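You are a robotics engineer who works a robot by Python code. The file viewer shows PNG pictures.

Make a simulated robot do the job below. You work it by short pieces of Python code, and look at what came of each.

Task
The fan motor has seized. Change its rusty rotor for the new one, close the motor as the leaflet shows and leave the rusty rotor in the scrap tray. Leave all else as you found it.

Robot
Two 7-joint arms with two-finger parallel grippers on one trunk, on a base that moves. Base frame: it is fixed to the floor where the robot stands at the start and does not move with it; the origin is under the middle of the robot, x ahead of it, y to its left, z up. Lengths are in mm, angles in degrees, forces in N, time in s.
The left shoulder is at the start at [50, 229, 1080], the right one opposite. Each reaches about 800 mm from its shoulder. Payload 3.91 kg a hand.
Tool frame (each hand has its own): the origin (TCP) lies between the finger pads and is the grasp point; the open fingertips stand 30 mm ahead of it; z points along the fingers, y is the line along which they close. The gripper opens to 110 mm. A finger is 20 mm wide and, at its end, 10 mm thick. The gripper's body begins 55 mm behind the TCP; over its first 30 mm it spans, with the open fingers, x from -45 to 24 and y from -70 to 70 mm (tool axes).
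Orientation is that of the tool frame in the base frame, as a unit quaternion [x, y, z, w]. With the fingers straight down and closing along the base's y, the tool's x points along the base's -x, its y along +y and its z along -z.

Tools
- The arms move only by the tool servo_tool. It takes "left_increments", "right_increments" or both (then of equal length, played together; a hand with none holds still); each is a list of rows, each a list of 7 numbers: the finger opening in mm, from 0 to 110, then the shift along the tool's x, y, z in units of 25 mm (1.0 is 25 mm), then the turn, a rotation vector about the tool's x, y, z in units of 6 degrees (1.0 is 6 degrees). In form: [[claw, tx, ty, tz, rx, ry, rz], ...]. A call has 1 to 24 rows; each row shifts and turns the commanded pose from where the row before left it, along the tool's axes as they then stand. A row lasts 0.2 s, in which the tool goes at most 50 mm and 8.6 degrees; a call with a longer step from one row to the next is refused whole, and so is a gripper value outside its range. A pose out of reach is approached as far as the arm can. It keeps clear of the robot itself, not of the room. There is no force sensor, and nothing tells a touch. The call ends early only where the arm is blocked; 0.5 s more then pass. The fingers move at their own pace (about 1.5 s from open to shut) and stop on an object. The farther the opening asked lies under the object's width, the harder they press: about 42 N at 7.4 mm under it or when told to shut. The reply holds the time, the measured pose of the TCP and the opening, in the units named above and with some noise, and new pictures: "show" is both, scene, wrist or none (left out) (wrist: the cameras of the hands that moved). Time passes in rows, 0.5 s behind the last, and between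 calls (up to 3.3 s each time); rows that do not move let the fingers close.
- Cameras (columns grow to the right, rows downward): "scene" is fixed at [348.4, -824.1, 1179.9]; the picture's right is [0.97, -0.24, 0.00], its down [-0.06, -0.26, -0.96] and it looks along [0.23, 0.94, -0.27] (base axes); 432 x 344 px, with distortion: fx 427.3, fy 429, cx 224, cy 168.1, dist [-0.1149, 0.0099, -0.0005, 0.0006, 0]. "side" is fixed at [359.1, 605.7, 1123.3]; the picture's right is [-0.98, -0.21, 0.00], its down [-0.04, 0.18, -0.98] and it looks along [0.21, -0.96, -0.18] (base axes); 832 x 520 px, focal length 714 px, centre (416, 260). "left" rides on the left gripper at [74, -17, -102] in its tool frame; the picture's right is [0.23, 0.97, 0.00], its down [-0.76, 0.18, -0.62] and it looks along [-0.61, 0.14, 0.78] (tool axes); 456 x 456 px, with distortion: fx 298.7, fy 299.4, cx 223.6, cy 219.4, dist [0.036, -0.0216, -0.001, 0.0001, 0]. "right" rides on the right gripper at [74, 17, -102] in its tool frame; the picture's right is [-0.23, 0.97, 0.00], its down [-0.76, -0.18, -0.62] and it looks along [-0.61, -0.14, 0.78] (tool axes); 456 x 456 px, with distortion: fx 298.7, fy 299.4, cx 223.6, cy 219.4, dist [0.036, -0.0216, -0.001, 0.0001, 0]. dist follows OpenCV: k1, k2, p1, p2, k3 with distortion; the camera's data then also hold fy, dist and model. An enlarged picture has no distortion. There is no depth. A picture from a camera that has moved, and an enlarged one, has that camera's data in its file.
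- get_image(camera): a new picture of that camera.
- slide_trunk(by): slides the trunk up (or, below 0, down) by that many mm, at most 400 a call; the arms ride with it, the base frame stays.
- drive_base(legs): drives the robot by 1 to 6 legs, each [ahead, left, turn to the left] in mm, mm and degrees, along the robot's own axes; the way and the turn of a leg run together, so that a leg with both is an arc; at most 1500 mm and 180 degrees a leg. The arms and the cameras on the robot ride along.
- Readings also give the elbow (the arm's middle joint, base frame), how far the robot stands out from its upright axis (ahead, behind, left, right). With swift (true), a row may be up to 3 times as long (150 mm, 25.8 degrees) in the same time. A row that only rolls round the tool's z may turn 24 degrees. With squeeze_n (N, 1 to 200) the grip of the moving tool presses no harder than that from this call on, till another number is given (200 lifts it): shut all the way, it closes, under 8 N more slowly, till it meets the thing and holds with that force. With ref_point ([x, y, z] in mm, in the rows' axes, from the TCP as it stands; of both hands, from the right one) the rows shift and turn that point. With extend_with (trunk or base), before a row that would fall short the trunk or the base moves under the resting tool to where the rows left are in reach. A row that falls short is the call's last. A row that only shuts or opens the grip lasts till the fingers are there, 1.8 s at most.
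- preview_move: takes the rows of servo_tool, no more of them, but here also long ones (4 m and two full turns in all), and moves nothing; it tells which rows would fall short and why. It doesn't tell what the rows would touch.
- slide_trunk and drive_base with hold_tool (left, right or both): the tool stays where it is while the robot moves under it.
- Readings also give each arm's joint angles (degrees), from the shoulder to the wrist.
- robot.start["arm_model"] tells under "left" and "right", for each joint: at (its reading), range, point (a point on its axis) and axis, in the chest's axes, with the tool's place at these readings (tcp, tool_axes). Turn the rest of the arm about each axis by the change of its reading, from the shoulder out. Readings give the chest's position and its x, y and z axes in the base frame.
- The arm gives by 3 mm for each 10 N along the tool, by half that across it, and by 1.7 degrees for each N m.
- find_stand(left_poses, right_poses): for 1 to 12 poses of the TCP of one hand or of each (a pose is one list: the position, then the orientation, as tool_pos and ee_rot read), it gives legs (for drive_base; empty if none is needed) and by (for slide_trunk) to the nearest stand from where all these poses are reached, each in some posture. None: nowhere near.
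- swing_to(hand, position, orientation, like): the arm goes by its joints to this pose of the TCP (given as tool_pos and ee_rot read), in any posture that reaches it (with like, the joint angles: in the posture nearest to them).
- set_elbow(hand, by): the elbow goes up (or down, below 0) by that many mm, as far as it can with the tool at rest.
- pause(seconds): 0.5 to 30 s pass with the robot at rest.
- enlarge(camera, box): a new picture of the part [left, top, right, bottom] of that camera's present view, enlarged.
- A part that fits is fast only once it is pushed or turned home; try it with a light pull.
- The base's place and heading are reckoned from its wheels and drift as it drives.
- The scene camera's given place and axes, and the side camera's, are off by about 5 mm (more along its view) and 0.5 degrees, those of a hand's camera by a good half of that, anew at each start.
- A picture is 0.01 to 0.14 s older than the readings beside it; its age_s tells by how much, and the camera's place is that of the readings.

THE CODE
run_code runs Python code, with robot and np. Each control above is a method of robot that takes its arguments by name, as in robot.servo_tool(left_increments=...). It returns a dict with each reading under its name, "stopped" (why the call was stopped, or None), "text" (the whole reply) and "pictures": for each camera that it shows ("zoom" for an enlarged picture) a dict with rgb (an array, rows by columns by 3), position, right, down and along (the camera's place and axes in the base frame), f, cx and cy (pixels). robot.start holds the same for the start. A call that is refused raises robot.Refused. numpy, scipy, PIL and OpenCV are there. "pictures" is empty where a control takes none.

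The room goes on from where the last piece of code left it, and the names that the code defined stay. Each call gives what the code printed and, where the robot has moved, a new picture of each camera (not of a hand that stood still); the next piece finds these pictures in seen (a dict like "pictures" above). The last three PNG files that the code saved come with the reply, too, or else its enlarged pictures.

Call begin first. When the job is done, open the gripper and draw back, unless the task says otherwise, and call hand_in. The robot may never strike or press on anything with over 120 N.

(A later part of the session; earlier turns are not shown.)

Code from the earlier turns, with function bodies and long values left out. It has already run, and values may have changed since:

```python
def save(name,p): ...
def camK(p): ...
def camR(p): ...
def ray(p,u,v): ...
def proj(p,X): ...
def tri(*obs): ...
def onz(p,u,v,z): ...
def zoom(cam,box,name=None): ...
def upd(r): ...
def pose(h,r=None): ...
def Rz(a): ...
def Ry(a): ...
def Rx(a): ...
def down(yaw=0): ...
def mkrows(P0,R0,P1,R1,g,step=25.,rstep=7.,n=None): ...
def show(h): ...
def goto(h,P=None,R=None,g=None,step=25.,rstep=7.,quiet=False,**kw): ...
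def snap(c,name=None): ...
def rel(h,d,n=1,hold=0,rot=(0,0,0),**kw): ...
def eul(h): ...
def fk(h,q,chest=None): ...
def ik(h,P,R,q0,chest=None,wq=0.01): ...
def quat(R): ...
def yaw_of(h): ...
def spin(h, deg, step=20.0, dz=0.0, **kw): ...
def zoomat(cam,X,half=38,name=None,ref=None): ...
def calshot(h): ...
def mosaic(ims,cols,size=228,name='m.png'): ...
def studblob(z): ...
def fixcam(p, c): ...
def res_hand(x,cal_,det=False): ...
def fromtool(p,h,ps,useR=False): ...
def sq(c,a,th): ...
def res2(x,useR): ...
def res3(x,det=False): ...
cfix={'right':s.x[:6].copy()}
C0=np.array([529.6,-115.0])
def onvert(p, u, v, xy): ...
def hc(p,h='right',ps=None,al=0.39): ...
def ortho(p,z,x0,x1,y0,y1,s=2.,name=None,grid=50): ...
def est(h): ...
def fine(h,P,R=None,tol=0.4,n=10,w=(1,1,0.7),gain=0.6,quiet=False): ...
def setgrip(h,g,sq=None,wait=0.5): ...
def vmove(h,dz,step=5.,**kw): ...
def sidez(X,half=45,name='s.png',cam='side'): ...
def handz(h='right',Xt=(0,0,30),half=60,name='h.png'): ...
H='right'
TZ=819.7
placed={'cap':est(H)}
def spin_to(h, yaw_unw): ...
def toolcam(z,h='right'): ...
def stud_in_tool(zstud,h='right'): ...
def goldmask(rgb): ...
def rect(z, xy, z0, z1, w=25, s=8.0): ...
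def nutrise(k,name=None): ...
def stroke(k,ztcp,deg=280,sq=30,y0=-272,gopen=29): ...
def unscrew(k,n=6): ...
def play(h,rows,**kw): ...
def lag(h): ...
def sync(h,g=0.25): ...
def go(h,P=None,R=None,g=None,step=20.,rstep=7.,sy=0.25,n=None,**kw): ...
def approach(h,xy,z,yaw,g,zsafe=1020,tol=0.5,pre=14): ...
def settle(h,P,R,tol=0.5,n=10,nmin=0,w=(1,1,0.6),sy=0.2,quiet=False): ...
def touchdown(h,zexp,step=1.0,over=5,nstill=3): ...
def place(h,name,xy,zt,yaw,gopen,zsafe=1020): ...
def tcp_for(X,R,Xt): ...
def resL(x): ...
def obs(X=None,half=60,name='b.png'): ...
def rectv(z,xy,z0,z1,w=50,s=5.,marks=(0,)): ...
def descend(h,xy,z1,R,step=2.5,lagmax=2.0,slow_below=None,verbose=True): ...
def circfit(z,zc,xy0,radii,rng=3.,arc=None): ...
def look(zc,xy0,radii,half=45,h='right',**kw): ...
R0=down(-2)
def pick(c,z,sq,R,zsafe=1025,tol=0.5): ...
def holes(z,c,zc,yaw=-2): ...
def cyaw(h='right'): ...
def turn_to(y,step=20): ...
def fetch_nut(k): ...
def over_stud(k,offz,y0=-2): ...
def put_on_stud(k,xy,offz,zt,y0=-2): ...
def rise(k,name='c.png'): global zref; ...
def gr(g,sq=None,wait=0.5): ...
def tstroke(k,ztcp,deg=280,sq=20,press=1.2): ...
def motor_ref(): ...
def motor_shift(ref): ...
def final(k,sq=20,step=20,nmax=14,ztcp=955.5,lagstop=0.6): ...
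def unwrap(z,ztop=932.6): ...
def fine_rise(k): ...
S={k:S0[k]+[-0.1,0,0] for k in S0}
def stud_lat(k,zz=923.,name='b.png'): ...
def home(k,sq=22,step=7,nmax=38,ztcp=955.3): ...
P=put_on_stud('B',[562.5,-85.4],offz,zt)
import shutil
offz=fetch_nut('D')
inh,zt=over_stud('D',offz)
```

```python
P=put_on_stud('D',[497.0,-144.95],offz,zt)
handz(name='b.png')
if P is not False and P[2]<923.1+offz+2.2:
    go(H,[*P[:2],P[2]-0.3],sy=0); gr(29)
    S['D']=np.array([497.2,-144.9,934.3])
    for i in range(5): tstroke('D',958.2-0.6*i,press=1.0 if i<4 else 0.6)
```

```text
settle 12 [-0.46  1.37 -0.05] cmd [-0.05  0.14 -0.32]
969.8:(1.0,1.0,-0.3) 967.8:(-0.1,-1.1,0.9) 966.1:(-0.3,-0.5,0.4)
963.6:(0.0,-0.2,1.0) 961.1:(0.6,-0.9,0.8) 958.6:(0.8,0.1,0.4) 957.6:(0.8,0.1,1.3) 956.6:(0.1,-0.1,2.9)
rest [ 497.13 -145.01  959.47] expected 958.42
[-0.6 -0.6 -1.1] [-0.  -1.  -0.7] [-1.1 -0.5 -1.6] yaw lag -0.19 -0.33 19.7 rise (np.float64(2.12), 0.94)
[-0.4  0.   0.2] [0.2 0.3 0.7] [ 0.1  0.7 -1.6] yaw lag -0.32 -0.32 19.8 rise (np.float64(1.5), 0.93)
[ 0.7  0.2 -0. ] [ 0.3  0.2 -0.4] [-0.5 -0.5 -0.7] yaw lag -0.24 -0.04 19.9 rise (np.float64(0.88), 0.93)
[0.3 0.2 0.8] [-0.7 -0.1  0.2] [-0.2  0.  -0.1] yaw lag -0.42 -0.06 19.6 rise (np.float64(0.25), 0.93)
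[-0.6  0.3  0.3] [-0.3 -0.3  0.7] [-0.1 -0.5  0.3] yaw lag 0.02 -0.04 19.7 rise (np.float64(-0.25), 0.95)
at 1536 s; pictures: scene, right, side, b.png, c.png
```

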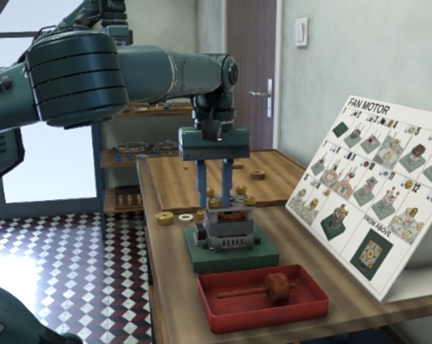

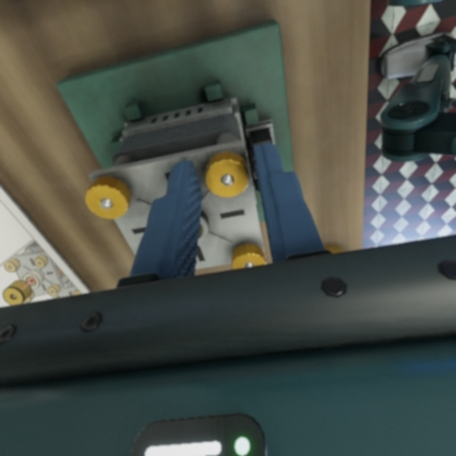

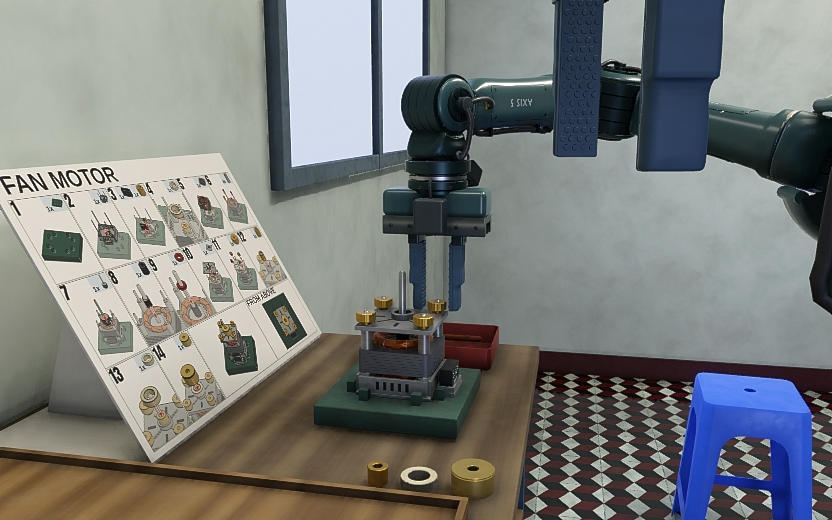

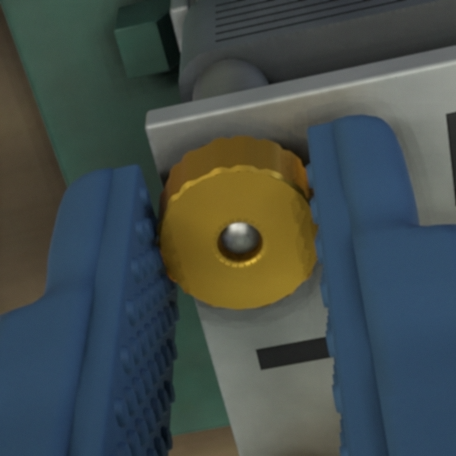

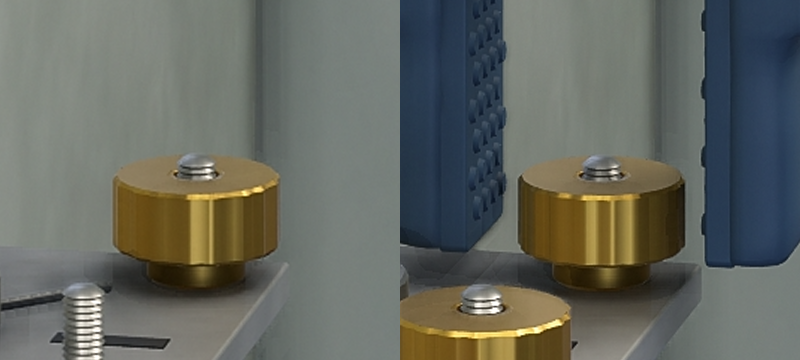

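```python
home('D'); prev='D'
for k in 'BAC':
    go(H,[*S[prev][:2],980],step=8,sy=0.2); go(H,[*S[prev][:2],1015],sy=0.3); turn_to(8)
    approach(H,S[k][:2],955.3,8,29,zsafe=1015,tol=0.8); print(k,stud_in_tool(934.3))
    home(k,nmax=12); prev=k
```

```text
turned 196 slips 3 [19.7, 19.7, 19.7, 19.7, 19.7, 19.7, 19.7, 19.7, 19.7, 19.8, 19.5, 19.5, 19.4, 19.4, 19.4, 19.5, 19.5, 19.4, 19.4, 19.4, 19.4, 19.5, 19.5, 19.5, 19.5, 19.9, 20.0, 20.0, 19.5] [(-2, 0), (0, 0), (0, 0)]
height against original [-0.29, -0.46, -0.5]
settle 2 [-0.24  0.48 -0.57] cmd [-0.05  0.1  -0.39]
B [  0.42  -0.11 -20.43]
turned 84 slips 2 [19.7, 19.7, 20.1, 20.0, 20.0, 19.9, 19.9, 20.0, 19.9, 19.8, 19.7, 19.7, 20.1] [(0, 0), (0, 0), (0, 0)]
height against original [-0.04, -0.04, 0.04]
settle 3 [0.14 0.1  0.55] cmd [0.03 0.02 0.39]
A [  0.68  -0.11 -21.55]
turned 49 slips 3 [19.9, 19.9, 19.5, 19.5, 19.5, 20.0, 20.0, 19.8] [(0, 0), (0, 0), (0, 0)]
height against original [-0.21, -0.25, -0.25]
settle 0 [-0.44 -0.43 -0.82] cmd [-0.11 -0.11 -0.2 ]
C [  0.42  -0.42 -20.18]
turned 84 slips 3 [20.1, 20.1, 19.9, 20.0, 19.9, 19.9, 19.9, 19.9, 19.9, 19.9, 20.1, 20.1, 19.7] [(0, 0), (0, 0), (0, 0)]
height against original [-0.04, -0.29, -0.25]
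at 1634 s; pictures: scene, right, side, b.png, a.png
```

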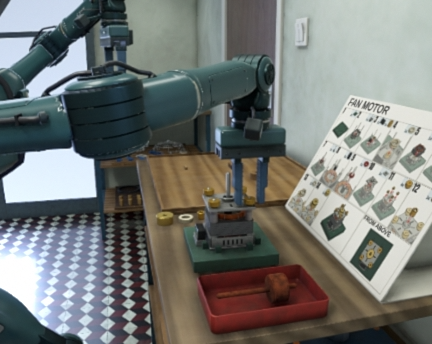

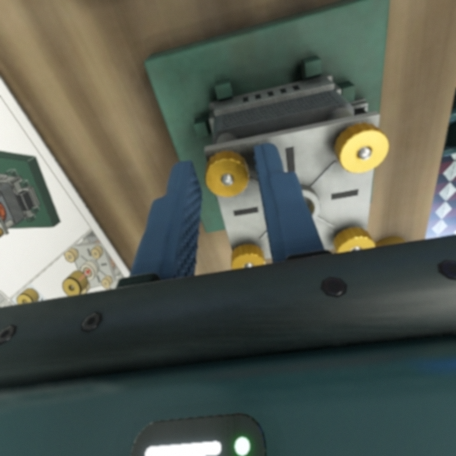

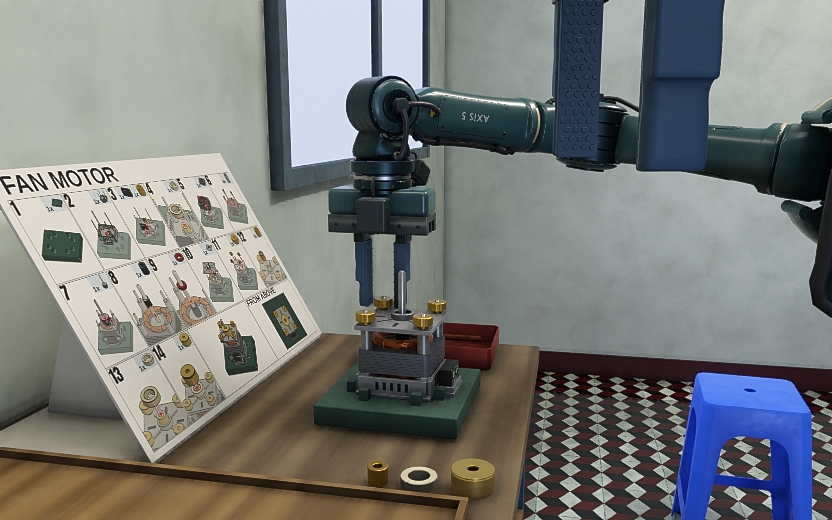

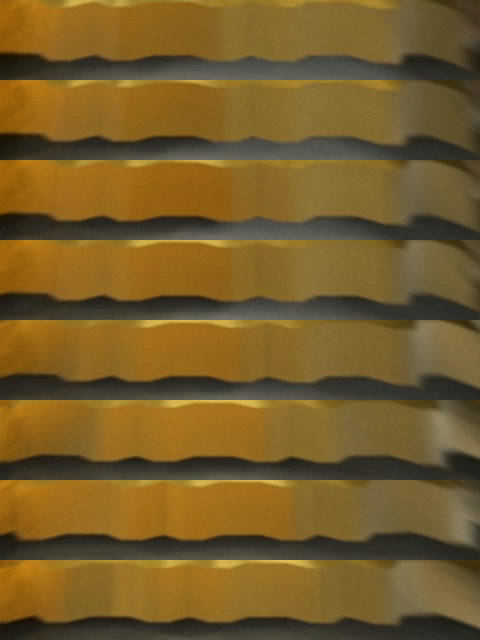

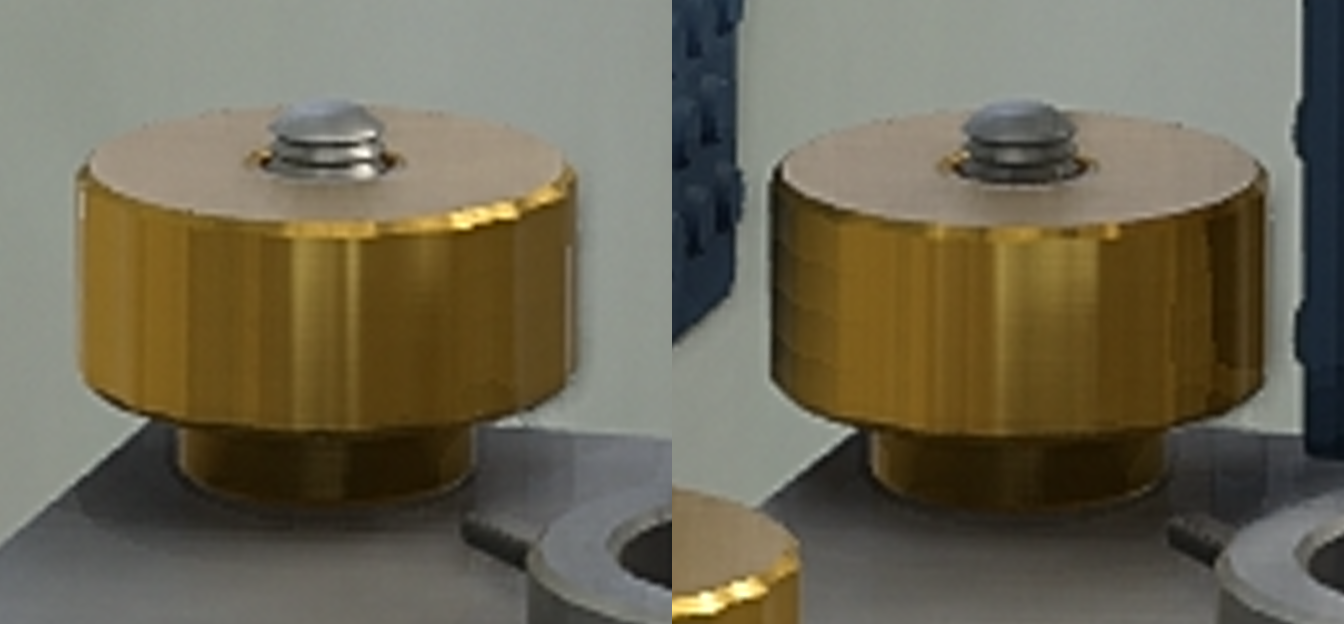

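```python
go(H,[*S['C'][:2],980],step=8,sy=0.2); go(H,[*S['C'][:2],1020],sy=0.3); turn_to(-2)
go(H,[*C0,1012],R0,g=40,sy=0.3); settle(H,[*C0,1012],R0,nmin=2,n=4,tol=0.8)
cb=look(927,C0,[12.6,10.0],half=38)
z=fixcam(zoom('side',[335,262,465,362]),cfix['side']); save('a.png',z); save('b.png',rectv(z,C0,915,980,w=25,s=10))
```

```text
settle 2 [0.25 0.02 0.52] cmd [ 0.05  0.   -0.18]
seen [ 529.9 -115.7] rel to hand [ 0.05 -0.72]
at 1641 s; pictures: scene, right, side, f.png, a.png, b.png
```

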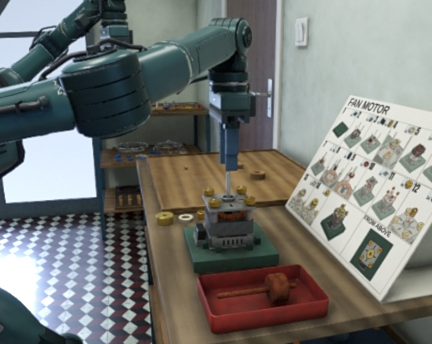

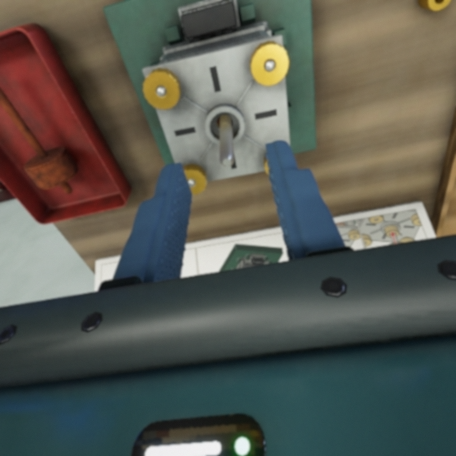

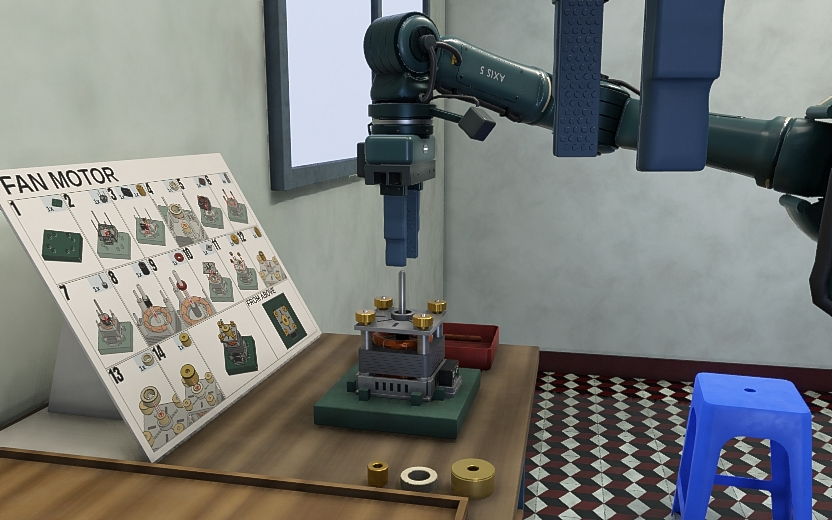

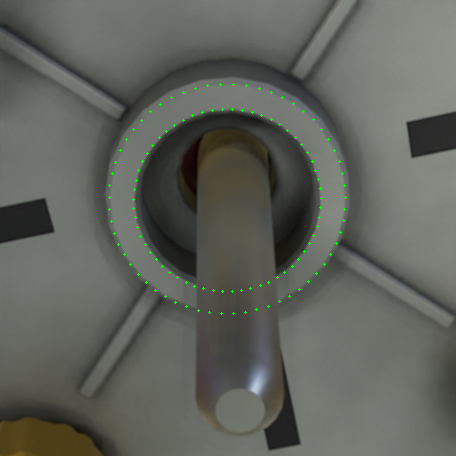

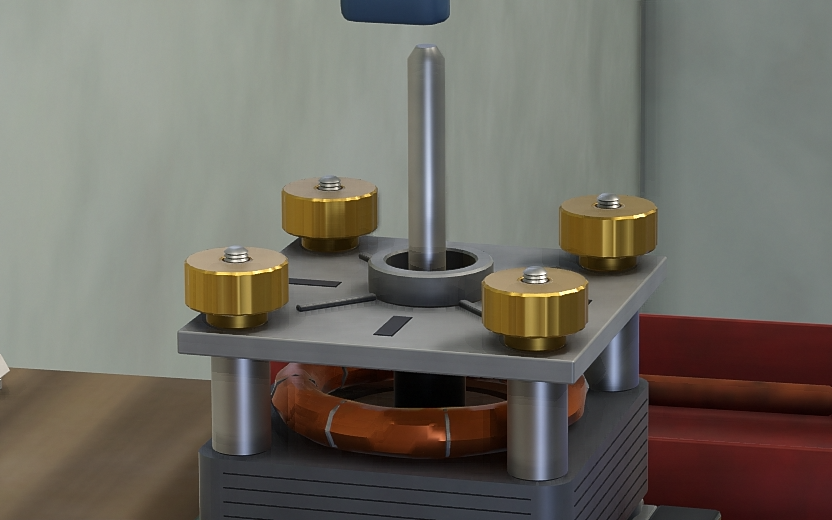

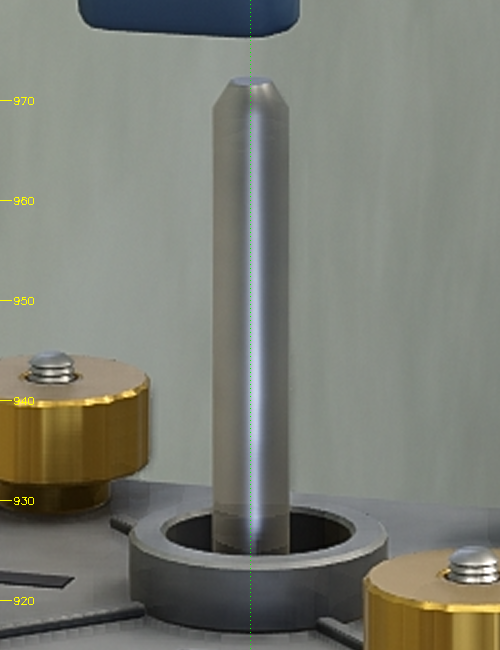

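```python
xy=placed['bush'][0][:2]
approach(H,xy,860,-2,30,tol=0.8); c=look(TZ+16,xy,[8.6,4.9]); shutil.copy('f.png','g.png')
Pg=pick(c,859.2,25,R0); offz=Pg[2]-TZ
xy=np.array([529.9,-115.1])
go(H,[*xy,1028],R0,sy=0.3); zt=972+3+offz; go(H,[*xy,zt],R0,step=6); settle(H,[*xy,zt],R0,nmin=2)
P=est(H)[0]; c=look(P[2]-offz+16,P[:2],[8.6,4.9])
zs=sidez([*C0,975],half=44,name=None); save('a.png',rectv(zs,C0,955,1000,w=25,s=10))
```

```text
settle 1 [ 0.28  0.28 -0.02] cmd [0.06 0.06 0.28]
seen [511.94  56.38] rel to hand [0.12 0.32]
settle 7 [-0.05 -0.2  -0.2 ] cmd [-0.01 -0.04  0.24]
gap 16.8 pos [511.6, 56.0, 858.9]
grasp [511.83  56.18 858.91] bottom below TCP 39.21
gap 16.8
settle 10 [-0.56 -0.44 -0.77] cmd [-0.11 -0.09 -0.43]
seen [ 529.24 -115.54] rel to hand [-0.1  0. ]
at 1666 s; pictures: scene, right, side, g.png, f.png, a.png
```

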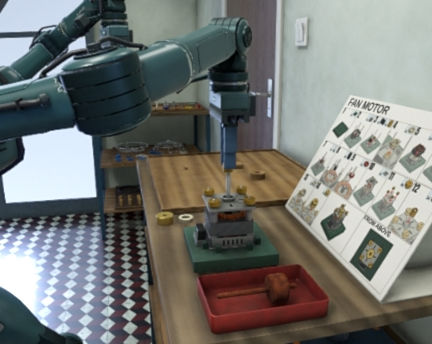

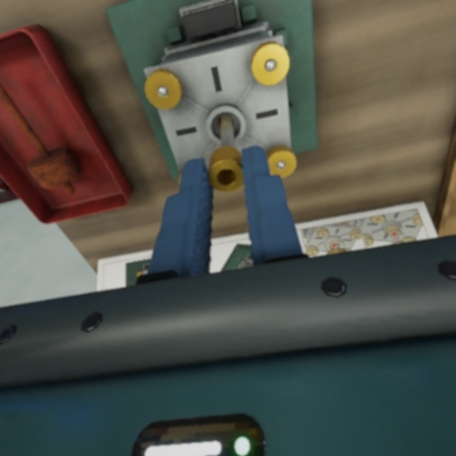

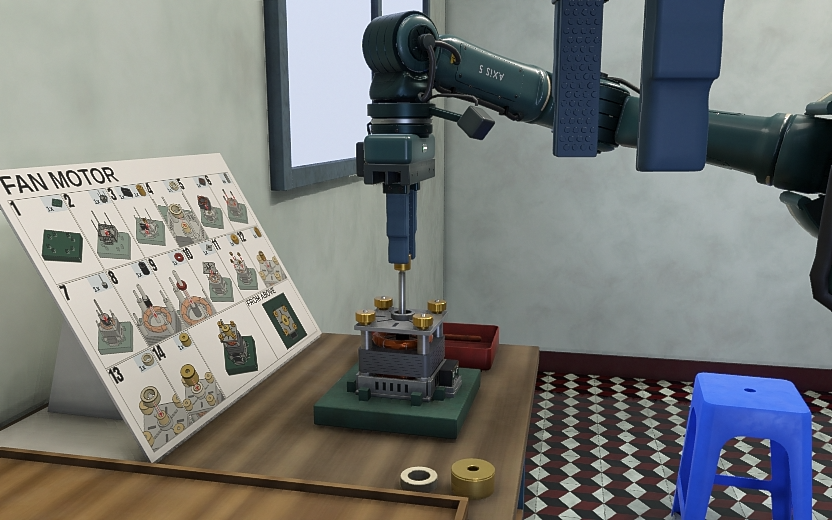

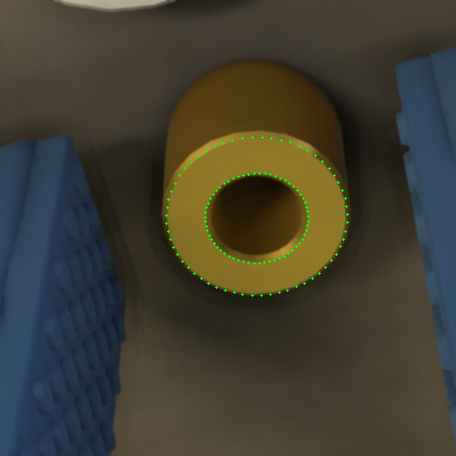

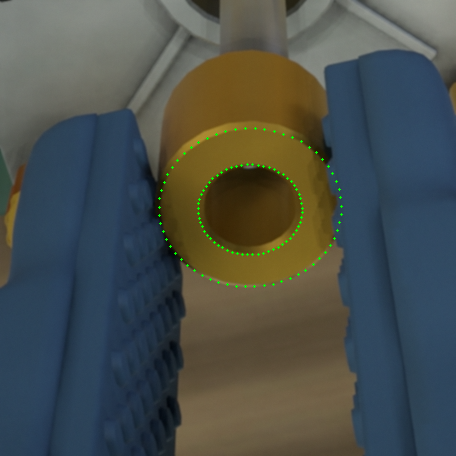

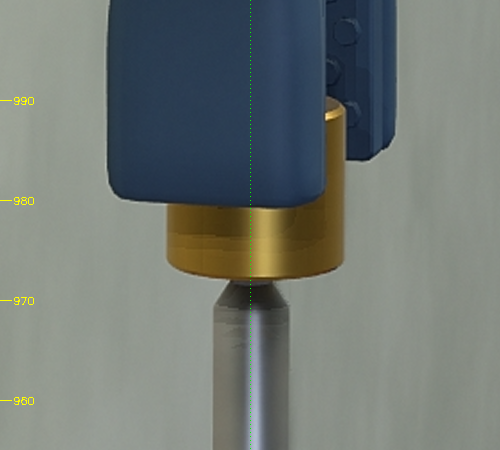

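```python
ok,P=descend(H,[529.8,-115.1],zt-11,R0,step=2)
if ok: ok,P=descend(H,[529.5,-115.35],927+offz+3,R0,step=5)
xy=np.array([529.3,-115.5])
if ok:
    settle(H,[*xy,927+offz+2],R0,tol=0.6,n=6,sy=0.1)
    ok,P=descend(H,xy,920+offz-3.5,R0,step=1.5,slow_below=920+offz+2)
print(ok,P.round(2),920+offz); sidez([*C0,930],name='a.png'); handz();
```

```text
1011.8:(0.9,-1.0,-0.0) 1009.8:(0.9,0.9,-0.8) 1007.8:(-0.2,0.3,0.8) 1005.8:(0.6,1.5,-0.4) 1003.8:(0.4,0.3,0.3) 1003.2:(0.4,0.3,0.8)
998.2:(-0.4,-0.3,1.1) 993.2:(-0.1,0.9,-0.7) 988.2:(0.1,0.7,-0.0) 983.2:(0.1,0.6,0.2) 978.2:(0.2,0.4,-0.5) 973.2:(-0.1,0.5,-0.3) 969.2:(0.1,-0.4,-0.1)
settle 5 [-0.48  0.02 -0.38] cmd [-0.05  0.    0.28]
967.0:(0.1,0.4,1.3) 965.5:(-0.2,-0.1,0.0) 964.0:(-1.1,0.1,-0.7) 962.5:(-0.6,0.5,-0.2) 961.0:(-0.2,0.1,-0.4) 960.0:(-1.2,0.3,-0.3) 959.0:(-1.2,0.3,0.3) 958.0:(-1.4,-0.1,1.3) 957.0:(-1.4,-0.1,2.2)
False [ 527.92 -115.62  959.23] 959.2066000326397
at 1681 s; pictures: scene, right, side, a.png, h.png
```

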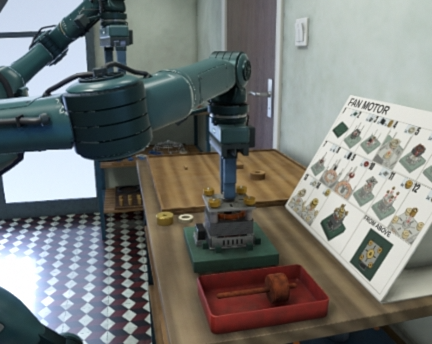

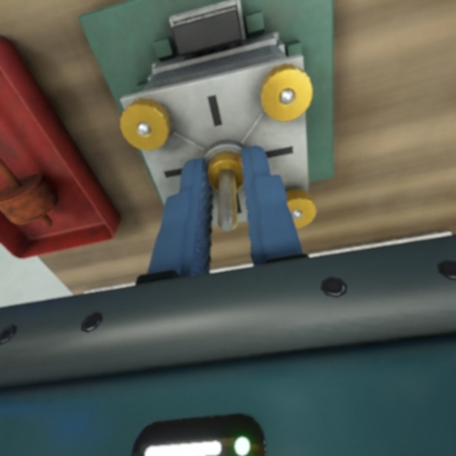

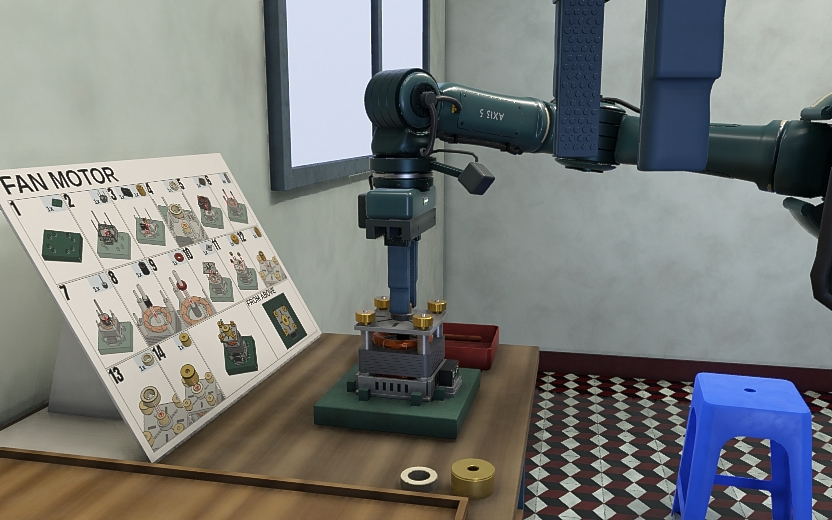

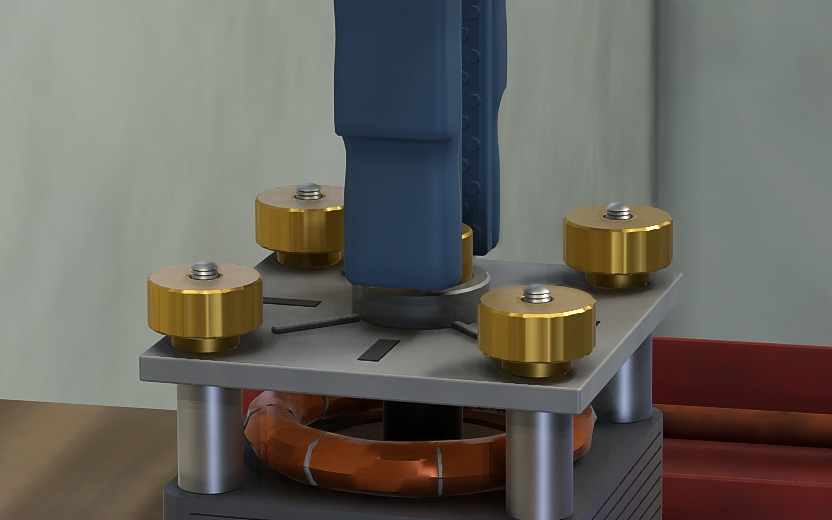

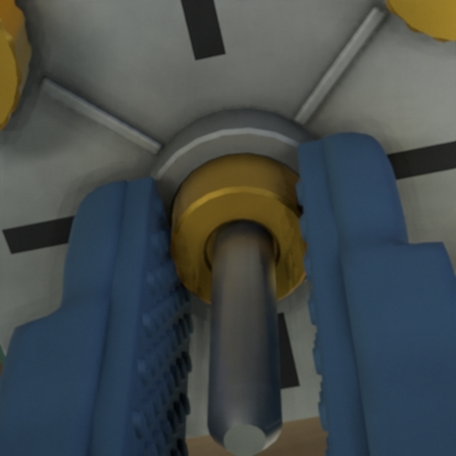

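```python
tg=np.array([529.5,-115.4])
for i in range(12):
    go(H,[*(tg+[0.3,0]),959.9+0.4*(i%2)],R0,sy=0); P=est(H)[0]; print(P.round(2),end=' ')
    if np.linalg.norm(P[:2]-tg)<0.45 and P[2]<960.3: break
setgrip(H,28); handz(name='g.png')
go(H,[*tg,985],R0,step=6,sy=0.2); go(H,[*tg,1022],R0,step=15,sy=0.3)
z=fixcam(zoom('side',[335,262,465,362]),cfix['side']); save('b.png',rectv(z,C0,915,980,w=25,s=10))
xy=placed['felt'][0][:2]
approach(H,xy,855,-2,43,tol=0.8); c=look(TZ+8,xy,[15.6,9.8],half=55)
```

```text
[ 527.98 -115.61  959.22] [ 528.16 -115.24  959.74] [ 530.67 -115.11  959.9 ] [ 530.57 -115.02  959.77] [ 529.4  -114.31  959.52] [ 529.49 -114.4   959.51] [ 529.53 -114.44  959.51] [ 529.52 -114.44  959.51] [ 529.52 -114.44  959.51] [ 529.48 -114.44  959.51] [ 529.48 -114.44  959.51] [ 529.89 -114.67  959.73] gap 28.2 pos [529.7, -115.0, 959.8]
settle 4 [-0.23  0.22  0.07] cmd [-0.05  0.04 -0.27]
seen [476.05  51.13] rel to hand [ 0.83 -1.82]
at 1699 s; pictures: scene, right, side, g.png, b.png, f.png
```

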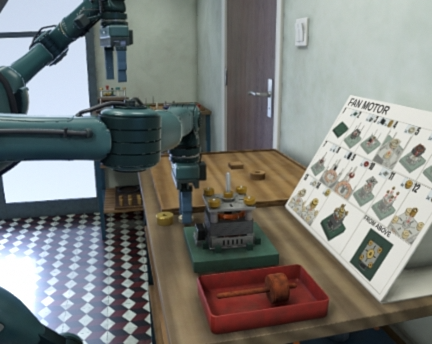

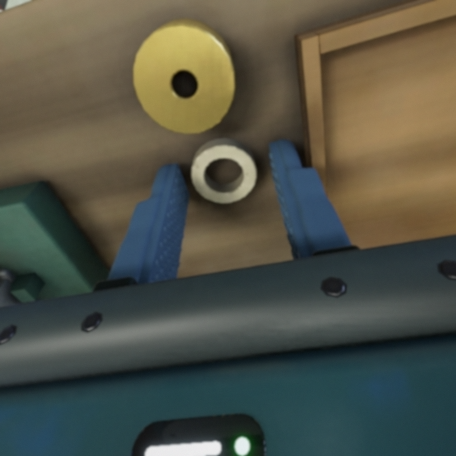

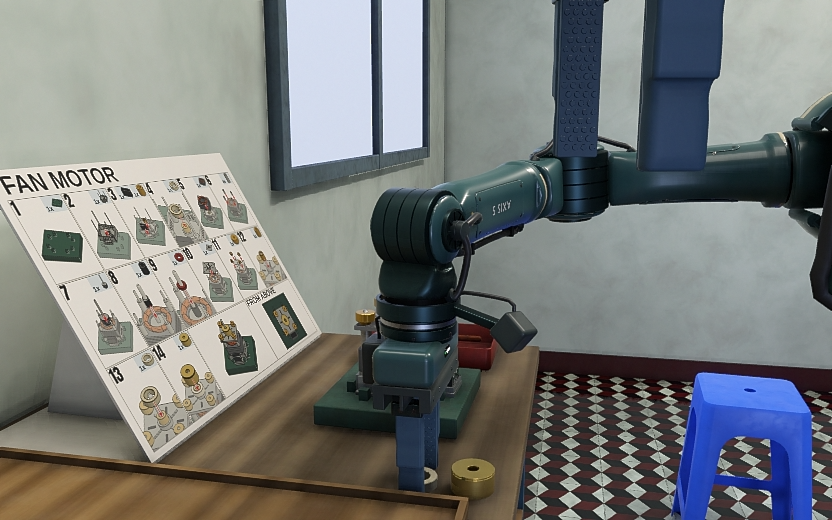

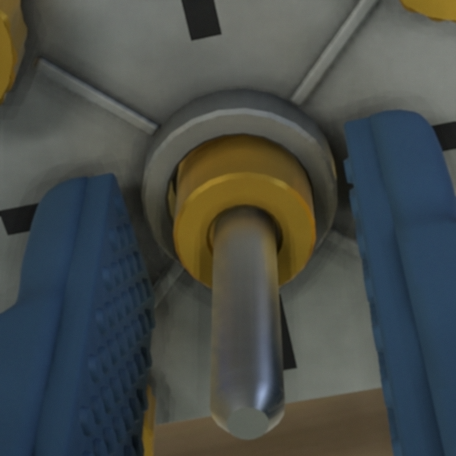

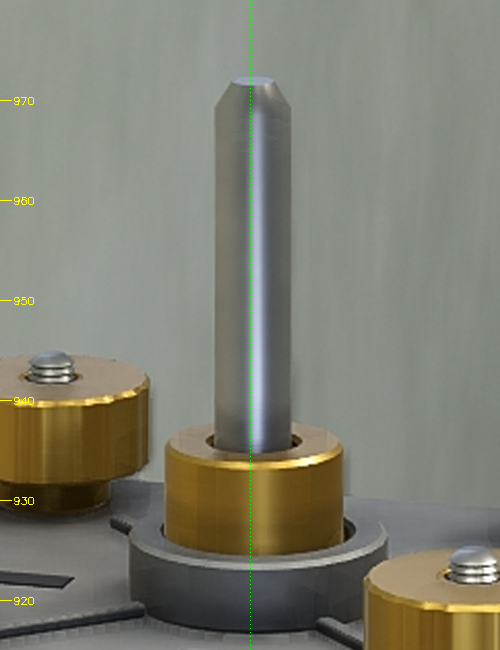

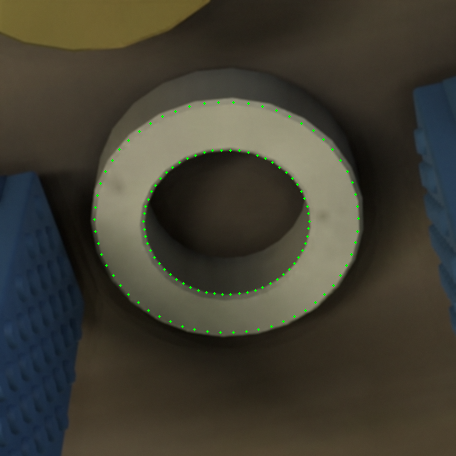

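```python
Pg=pick(c,852.2,14,R0); offz=Pg[2]-TZ
xy=np.array([529.8,-114.9])
go(H,[*xy,1022],R0,sy=0.3); settle(H,[*xy,1015],R0,nmin=2,n=4,tol=0.8)
zt=936+2.5+offz; go(H,[*xy,zt+15],R0,step=6); go(H,[*xy,zt+4],R0,step=4); go(H,[*xy,zt],R0,step=4); settle(H,[*xy,zt],R0,nmin=1)
P=est(H)[0]; c=look(P[2]-offz+8,P[:2],[15.8,10.0],half=55); print(P.round(2))
zs=sidez([*C0,938],half=44,name=None); save('a.png',rectv(zs,C0,915,960,w=25,s=10))
p=snap(H); z=hc(zoomat(H,[*C0,935],half=45,ref=p)); im=rect(z,C0,915,975,w=20,s=10).copy(); im[::4,200]=(0,255,0); save('b.png',im)
```

```text
settle: held up, stop
settle 3 [-0.25  0.4   1.13] cmd [-0.05  0.08  0.51]
gap 31.2 pos [476.7, 50.6, 852.4]
grasp [476.71  50.4  852.56] bottom below TCP 32.86
gap 31.2
settle 4 [ 0.53  0.13 -1.59] cmd [ 0.11  0.03 -0.6 ]
settle 1 [-0.05  0.33  0.04] cmd [-0.01  0.07  0.29]
seen [ 530.05 -114.77] rel to hand [ 0.3 -0.2]
[ 529.75 -114.57  971.41]
at 1713 s; pictures: scene, right, side, f.png, a.png, b.png
```

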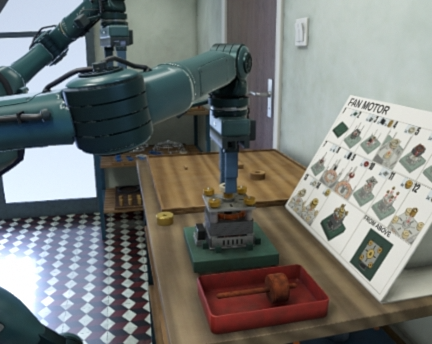

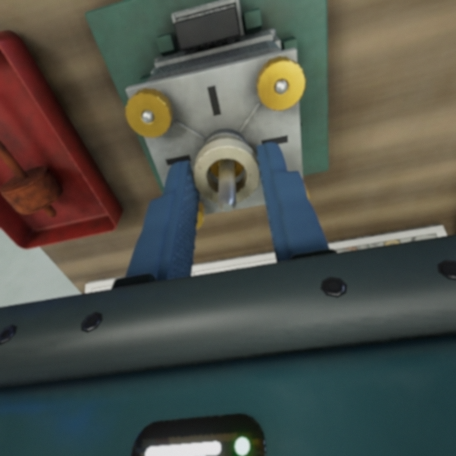

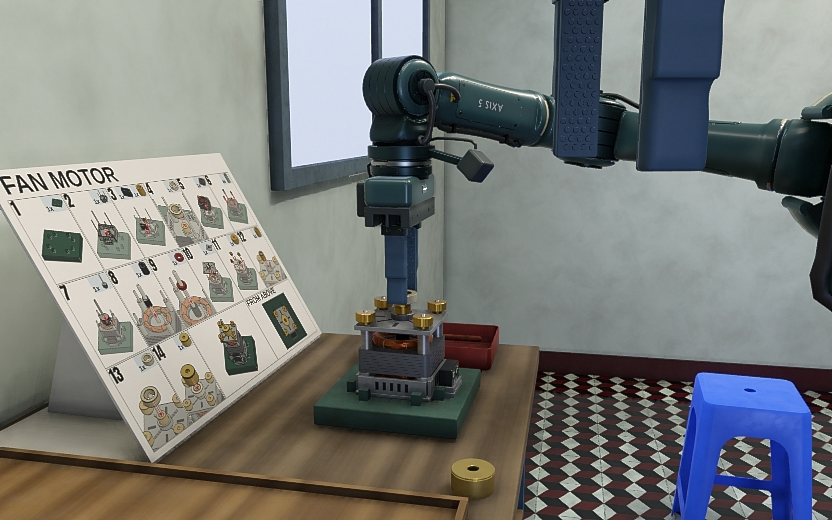

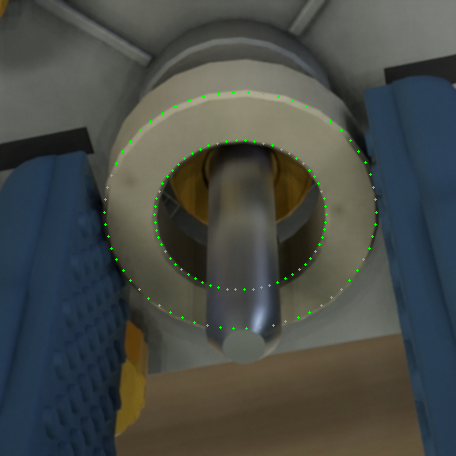

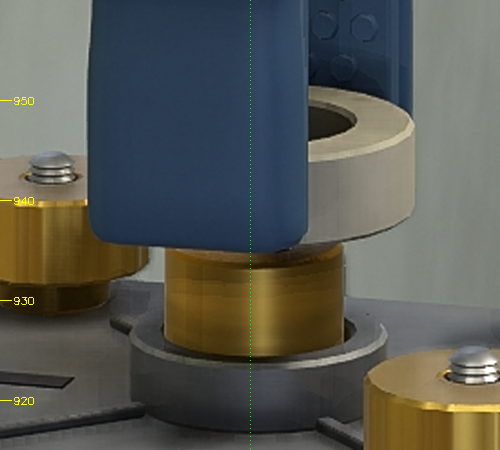

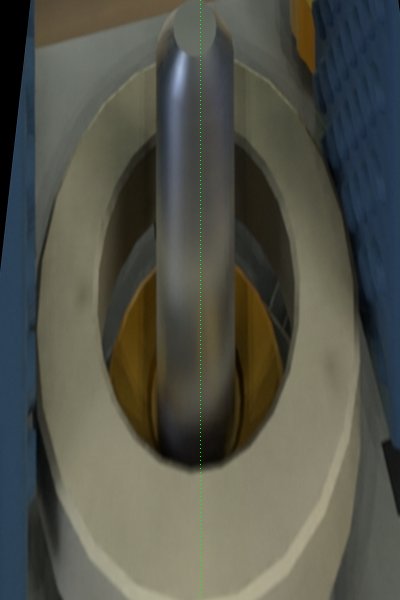

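```python
xy=np.array([529.75,-114.5])
ok,P=descend(H,xy,927.2+offz-3.5,R0,step=1.8,slow_below=927.2+offz+2)
print(ok,P.round(2),927.2+offz); sidez([*C0,930],name='a.png'); handz();
```

```text
969.9:(0.8,-1.1,0.2) 968.1:(-0.0,-1.3,0.2) 966.3:(-0.9,-1.2,0.5) 964.5:(-0.6,0.1,1.2) 962.7:(-0.7,-0.7,0.3) 960.9:(-0.7,-1.2,-0.4) 959.9:(-0.6,0.0,0.2) 958.9:(-0.6,-0.0,1.1) 957.9:(-0.7,-0.3,1.3) 956.9:(-0.5,-0.3,2.3)
False [ 529.21 -114.84  959.12] 960.0649512358705
at 1718 s; pictures: scene, right, side, a.png, h.png
```

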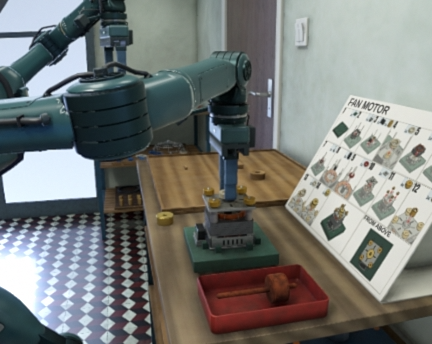

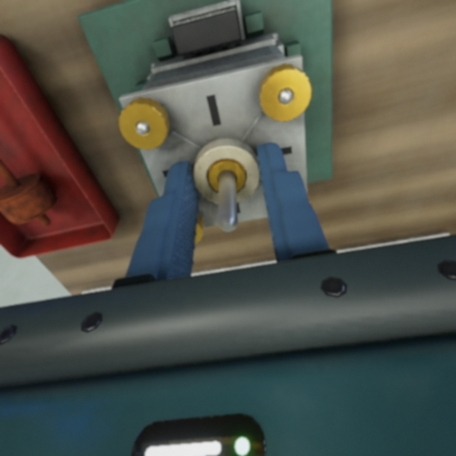

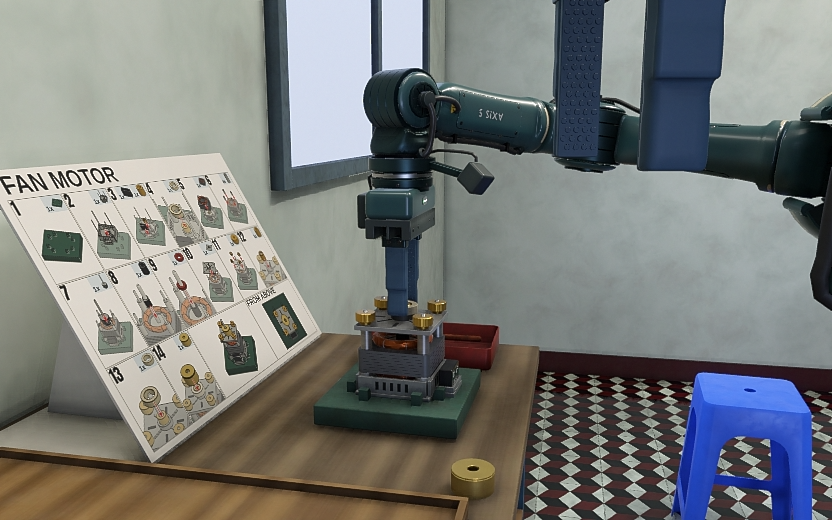

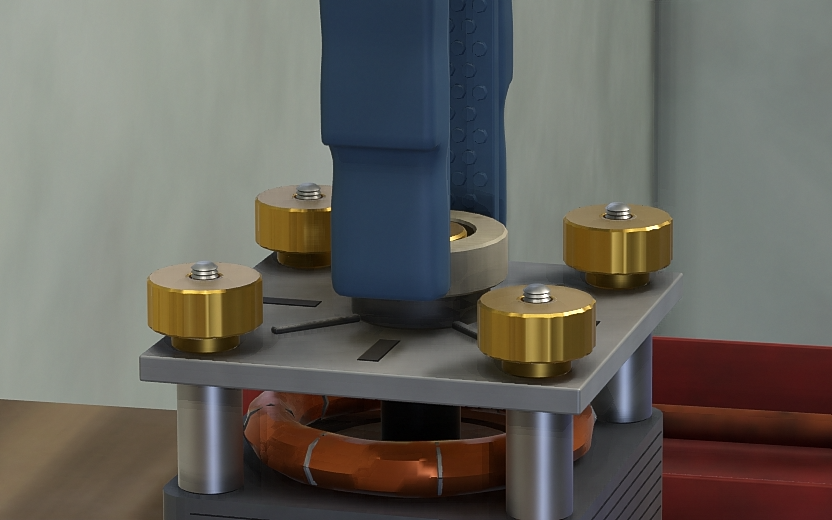

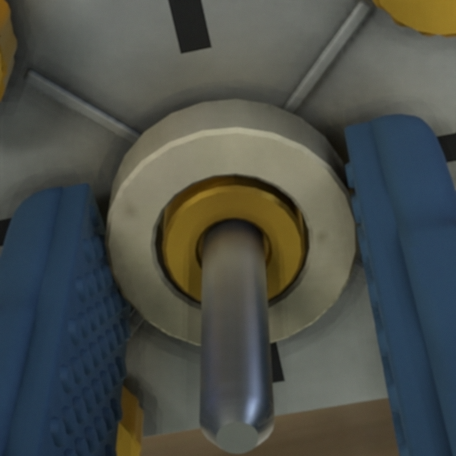

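```python
go(H,[529.5,-114.7,959.4],R0,sy=0); print(est(H)[0].round(2)); setgrip(H,43)
cf=look(935.4,C0,[15.8,10.0],half=55); shutil.copy('f.png','g.png')
go(H,[*xy,985],R0,step=6,sy=0.2); go(H,[*xy,1022],R0,step=15,sy=0.3)
z=fixcam(zoom('side',[335,262,465,362]),cfix['side']); save('b.png',rectv(z,C0,915,980,w=25,s=10))
xy=placed['cap'][0][:2]
approach(H,xy,856,-2,49,tol=0.8); c=look(TZ+18,xy,[18.0,5.2],half=60)
```

```text
[ 529.27 -114.83  959.14]
gap 43.2 pos [529.5, -114.4, 960.0]
seen [ 529.9 -115.6] rel to hand [-0.19 -0.07]
settle 1 [ 0.02 -0.36 -0.38] cmd [ 0.   -0.07  0.2 ]
seen [430.42  49.01] rel to hand [0.68 0.16]
at 1730 s; pictures: scene, right, side, g.png, b.png, f.png
```

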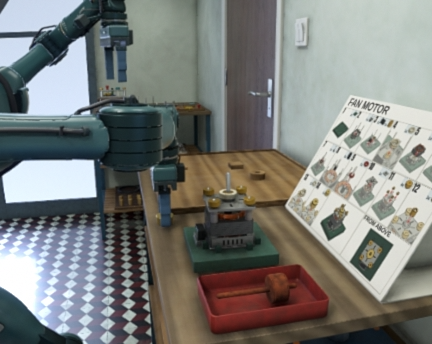

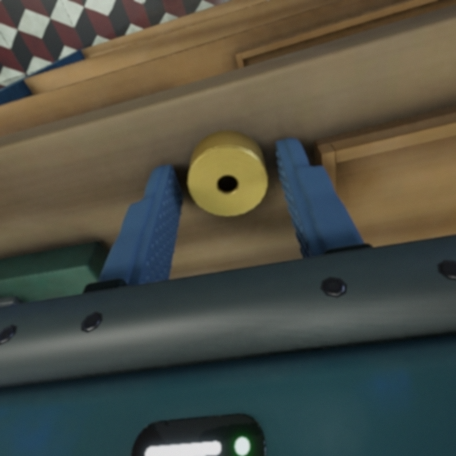

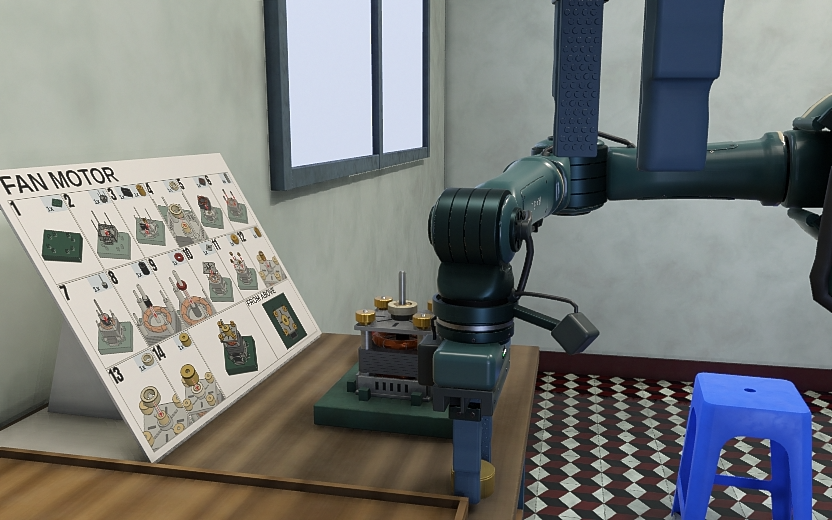

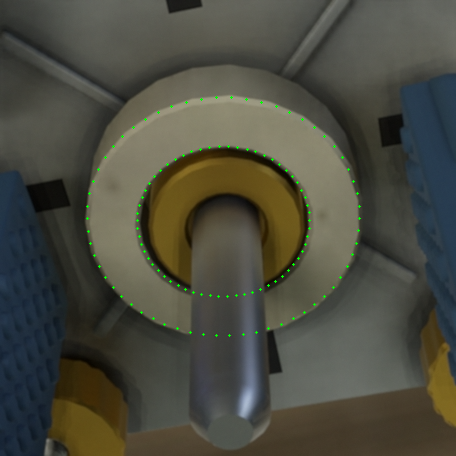

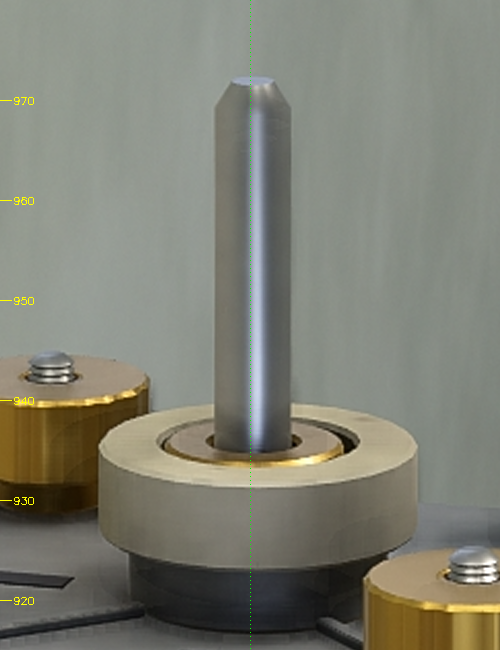

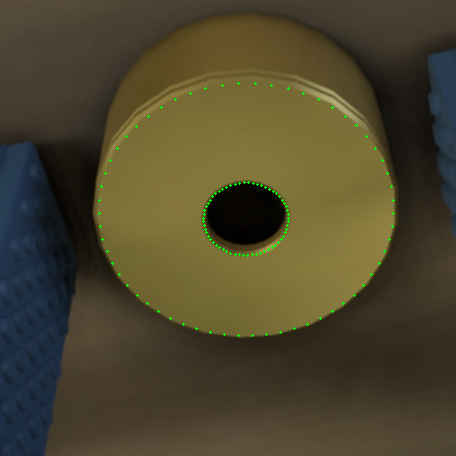

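```python
Pg=pick(c,854.2,30,R0); offz=Pg[2]-TZ
xy=np.array([529.7,-115.2])
go(H,[*xy,1025],R0,sy=0.3); zt=972+4+offz; go(H,[*xy,zt],R0,step=6); settle(H,[*xy,zt],R0,nmin=2,n=5,tol=0.7)
P=est(H)[0]; c=look(P[2]-offz+18,P[:2],[18.0,5.2],half=60); inh=c-P[:2]; xy=xy-inh*0.7
ok,P=descend(H,xy,936+3+offz,R0,step=3)
settle(H,[*xy,936+2.5+offz],R0,nmin=0,n=6,tol=0.6,sy=0.1)
P=est(H)[0]; c=look(P[2]-offz+18,P[:2],[18.0,5.2],half=60); print(P.round(2))
zs=sidez([*C0,938],half=44,name=None); save('a.png',rectv(zs,C0,915,960,w=25,s=10))
p=snap(H); z=hc(zoomat(H,[*C0,935],half=55,ref=p)); im=rect(z,C0,900,975,w=22,s=8).copy(); im[::4,176]=(0,255,0); save('b.png',im)
```

```text
settle 10 [-0.62 -0.43 -1.76] cmd [-0.12 -0.09 -0.63]
gap 36.5 pos [430.0, 49.3, 852.3]
grasp [429.86  48.46 852.45] bottom below TCP 32.75
gap 36.5
settle 5 [1.68 0.24 0.62] cmd [0.34 0.05 0.4 ]
seen [ 531.38 -114.86] rel to hand [0.  0.1]
1006.2:(-0.2,0.7,-1.2) 1003.2:(-0.1,0.3,-0.3) 1000.2:(-0.0,0.0,-0.2) 997.2:(1.4,1.7,0.6) 994.2:(-0.3,-0.3,-0.5) 991.2:(0.0,1.6,0.8) 988.2:(-0.2,0.1,-0.0) 985.2:(-1.0,1.0,-0.0) 982.2:(-0.3,-1.0,0.4) 979.2:(-0.3,0.3,-0.3) 976.2:(0.7,0.4,-0.6) 973.2:(0.3,0.7,-0.3) 971.8:(0.3,0.2,-0.4)
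settle 0 [0.28 0.24 0.1 ] cmd [0.  0.  0.5]
seen [ 529.98 -115.13] rel to hand [ 0.  -0.1]
[ 529.98 -115.03  971.36]
at 1755 s; pictures: scene, right, side, f.png, a.png, b.png
```

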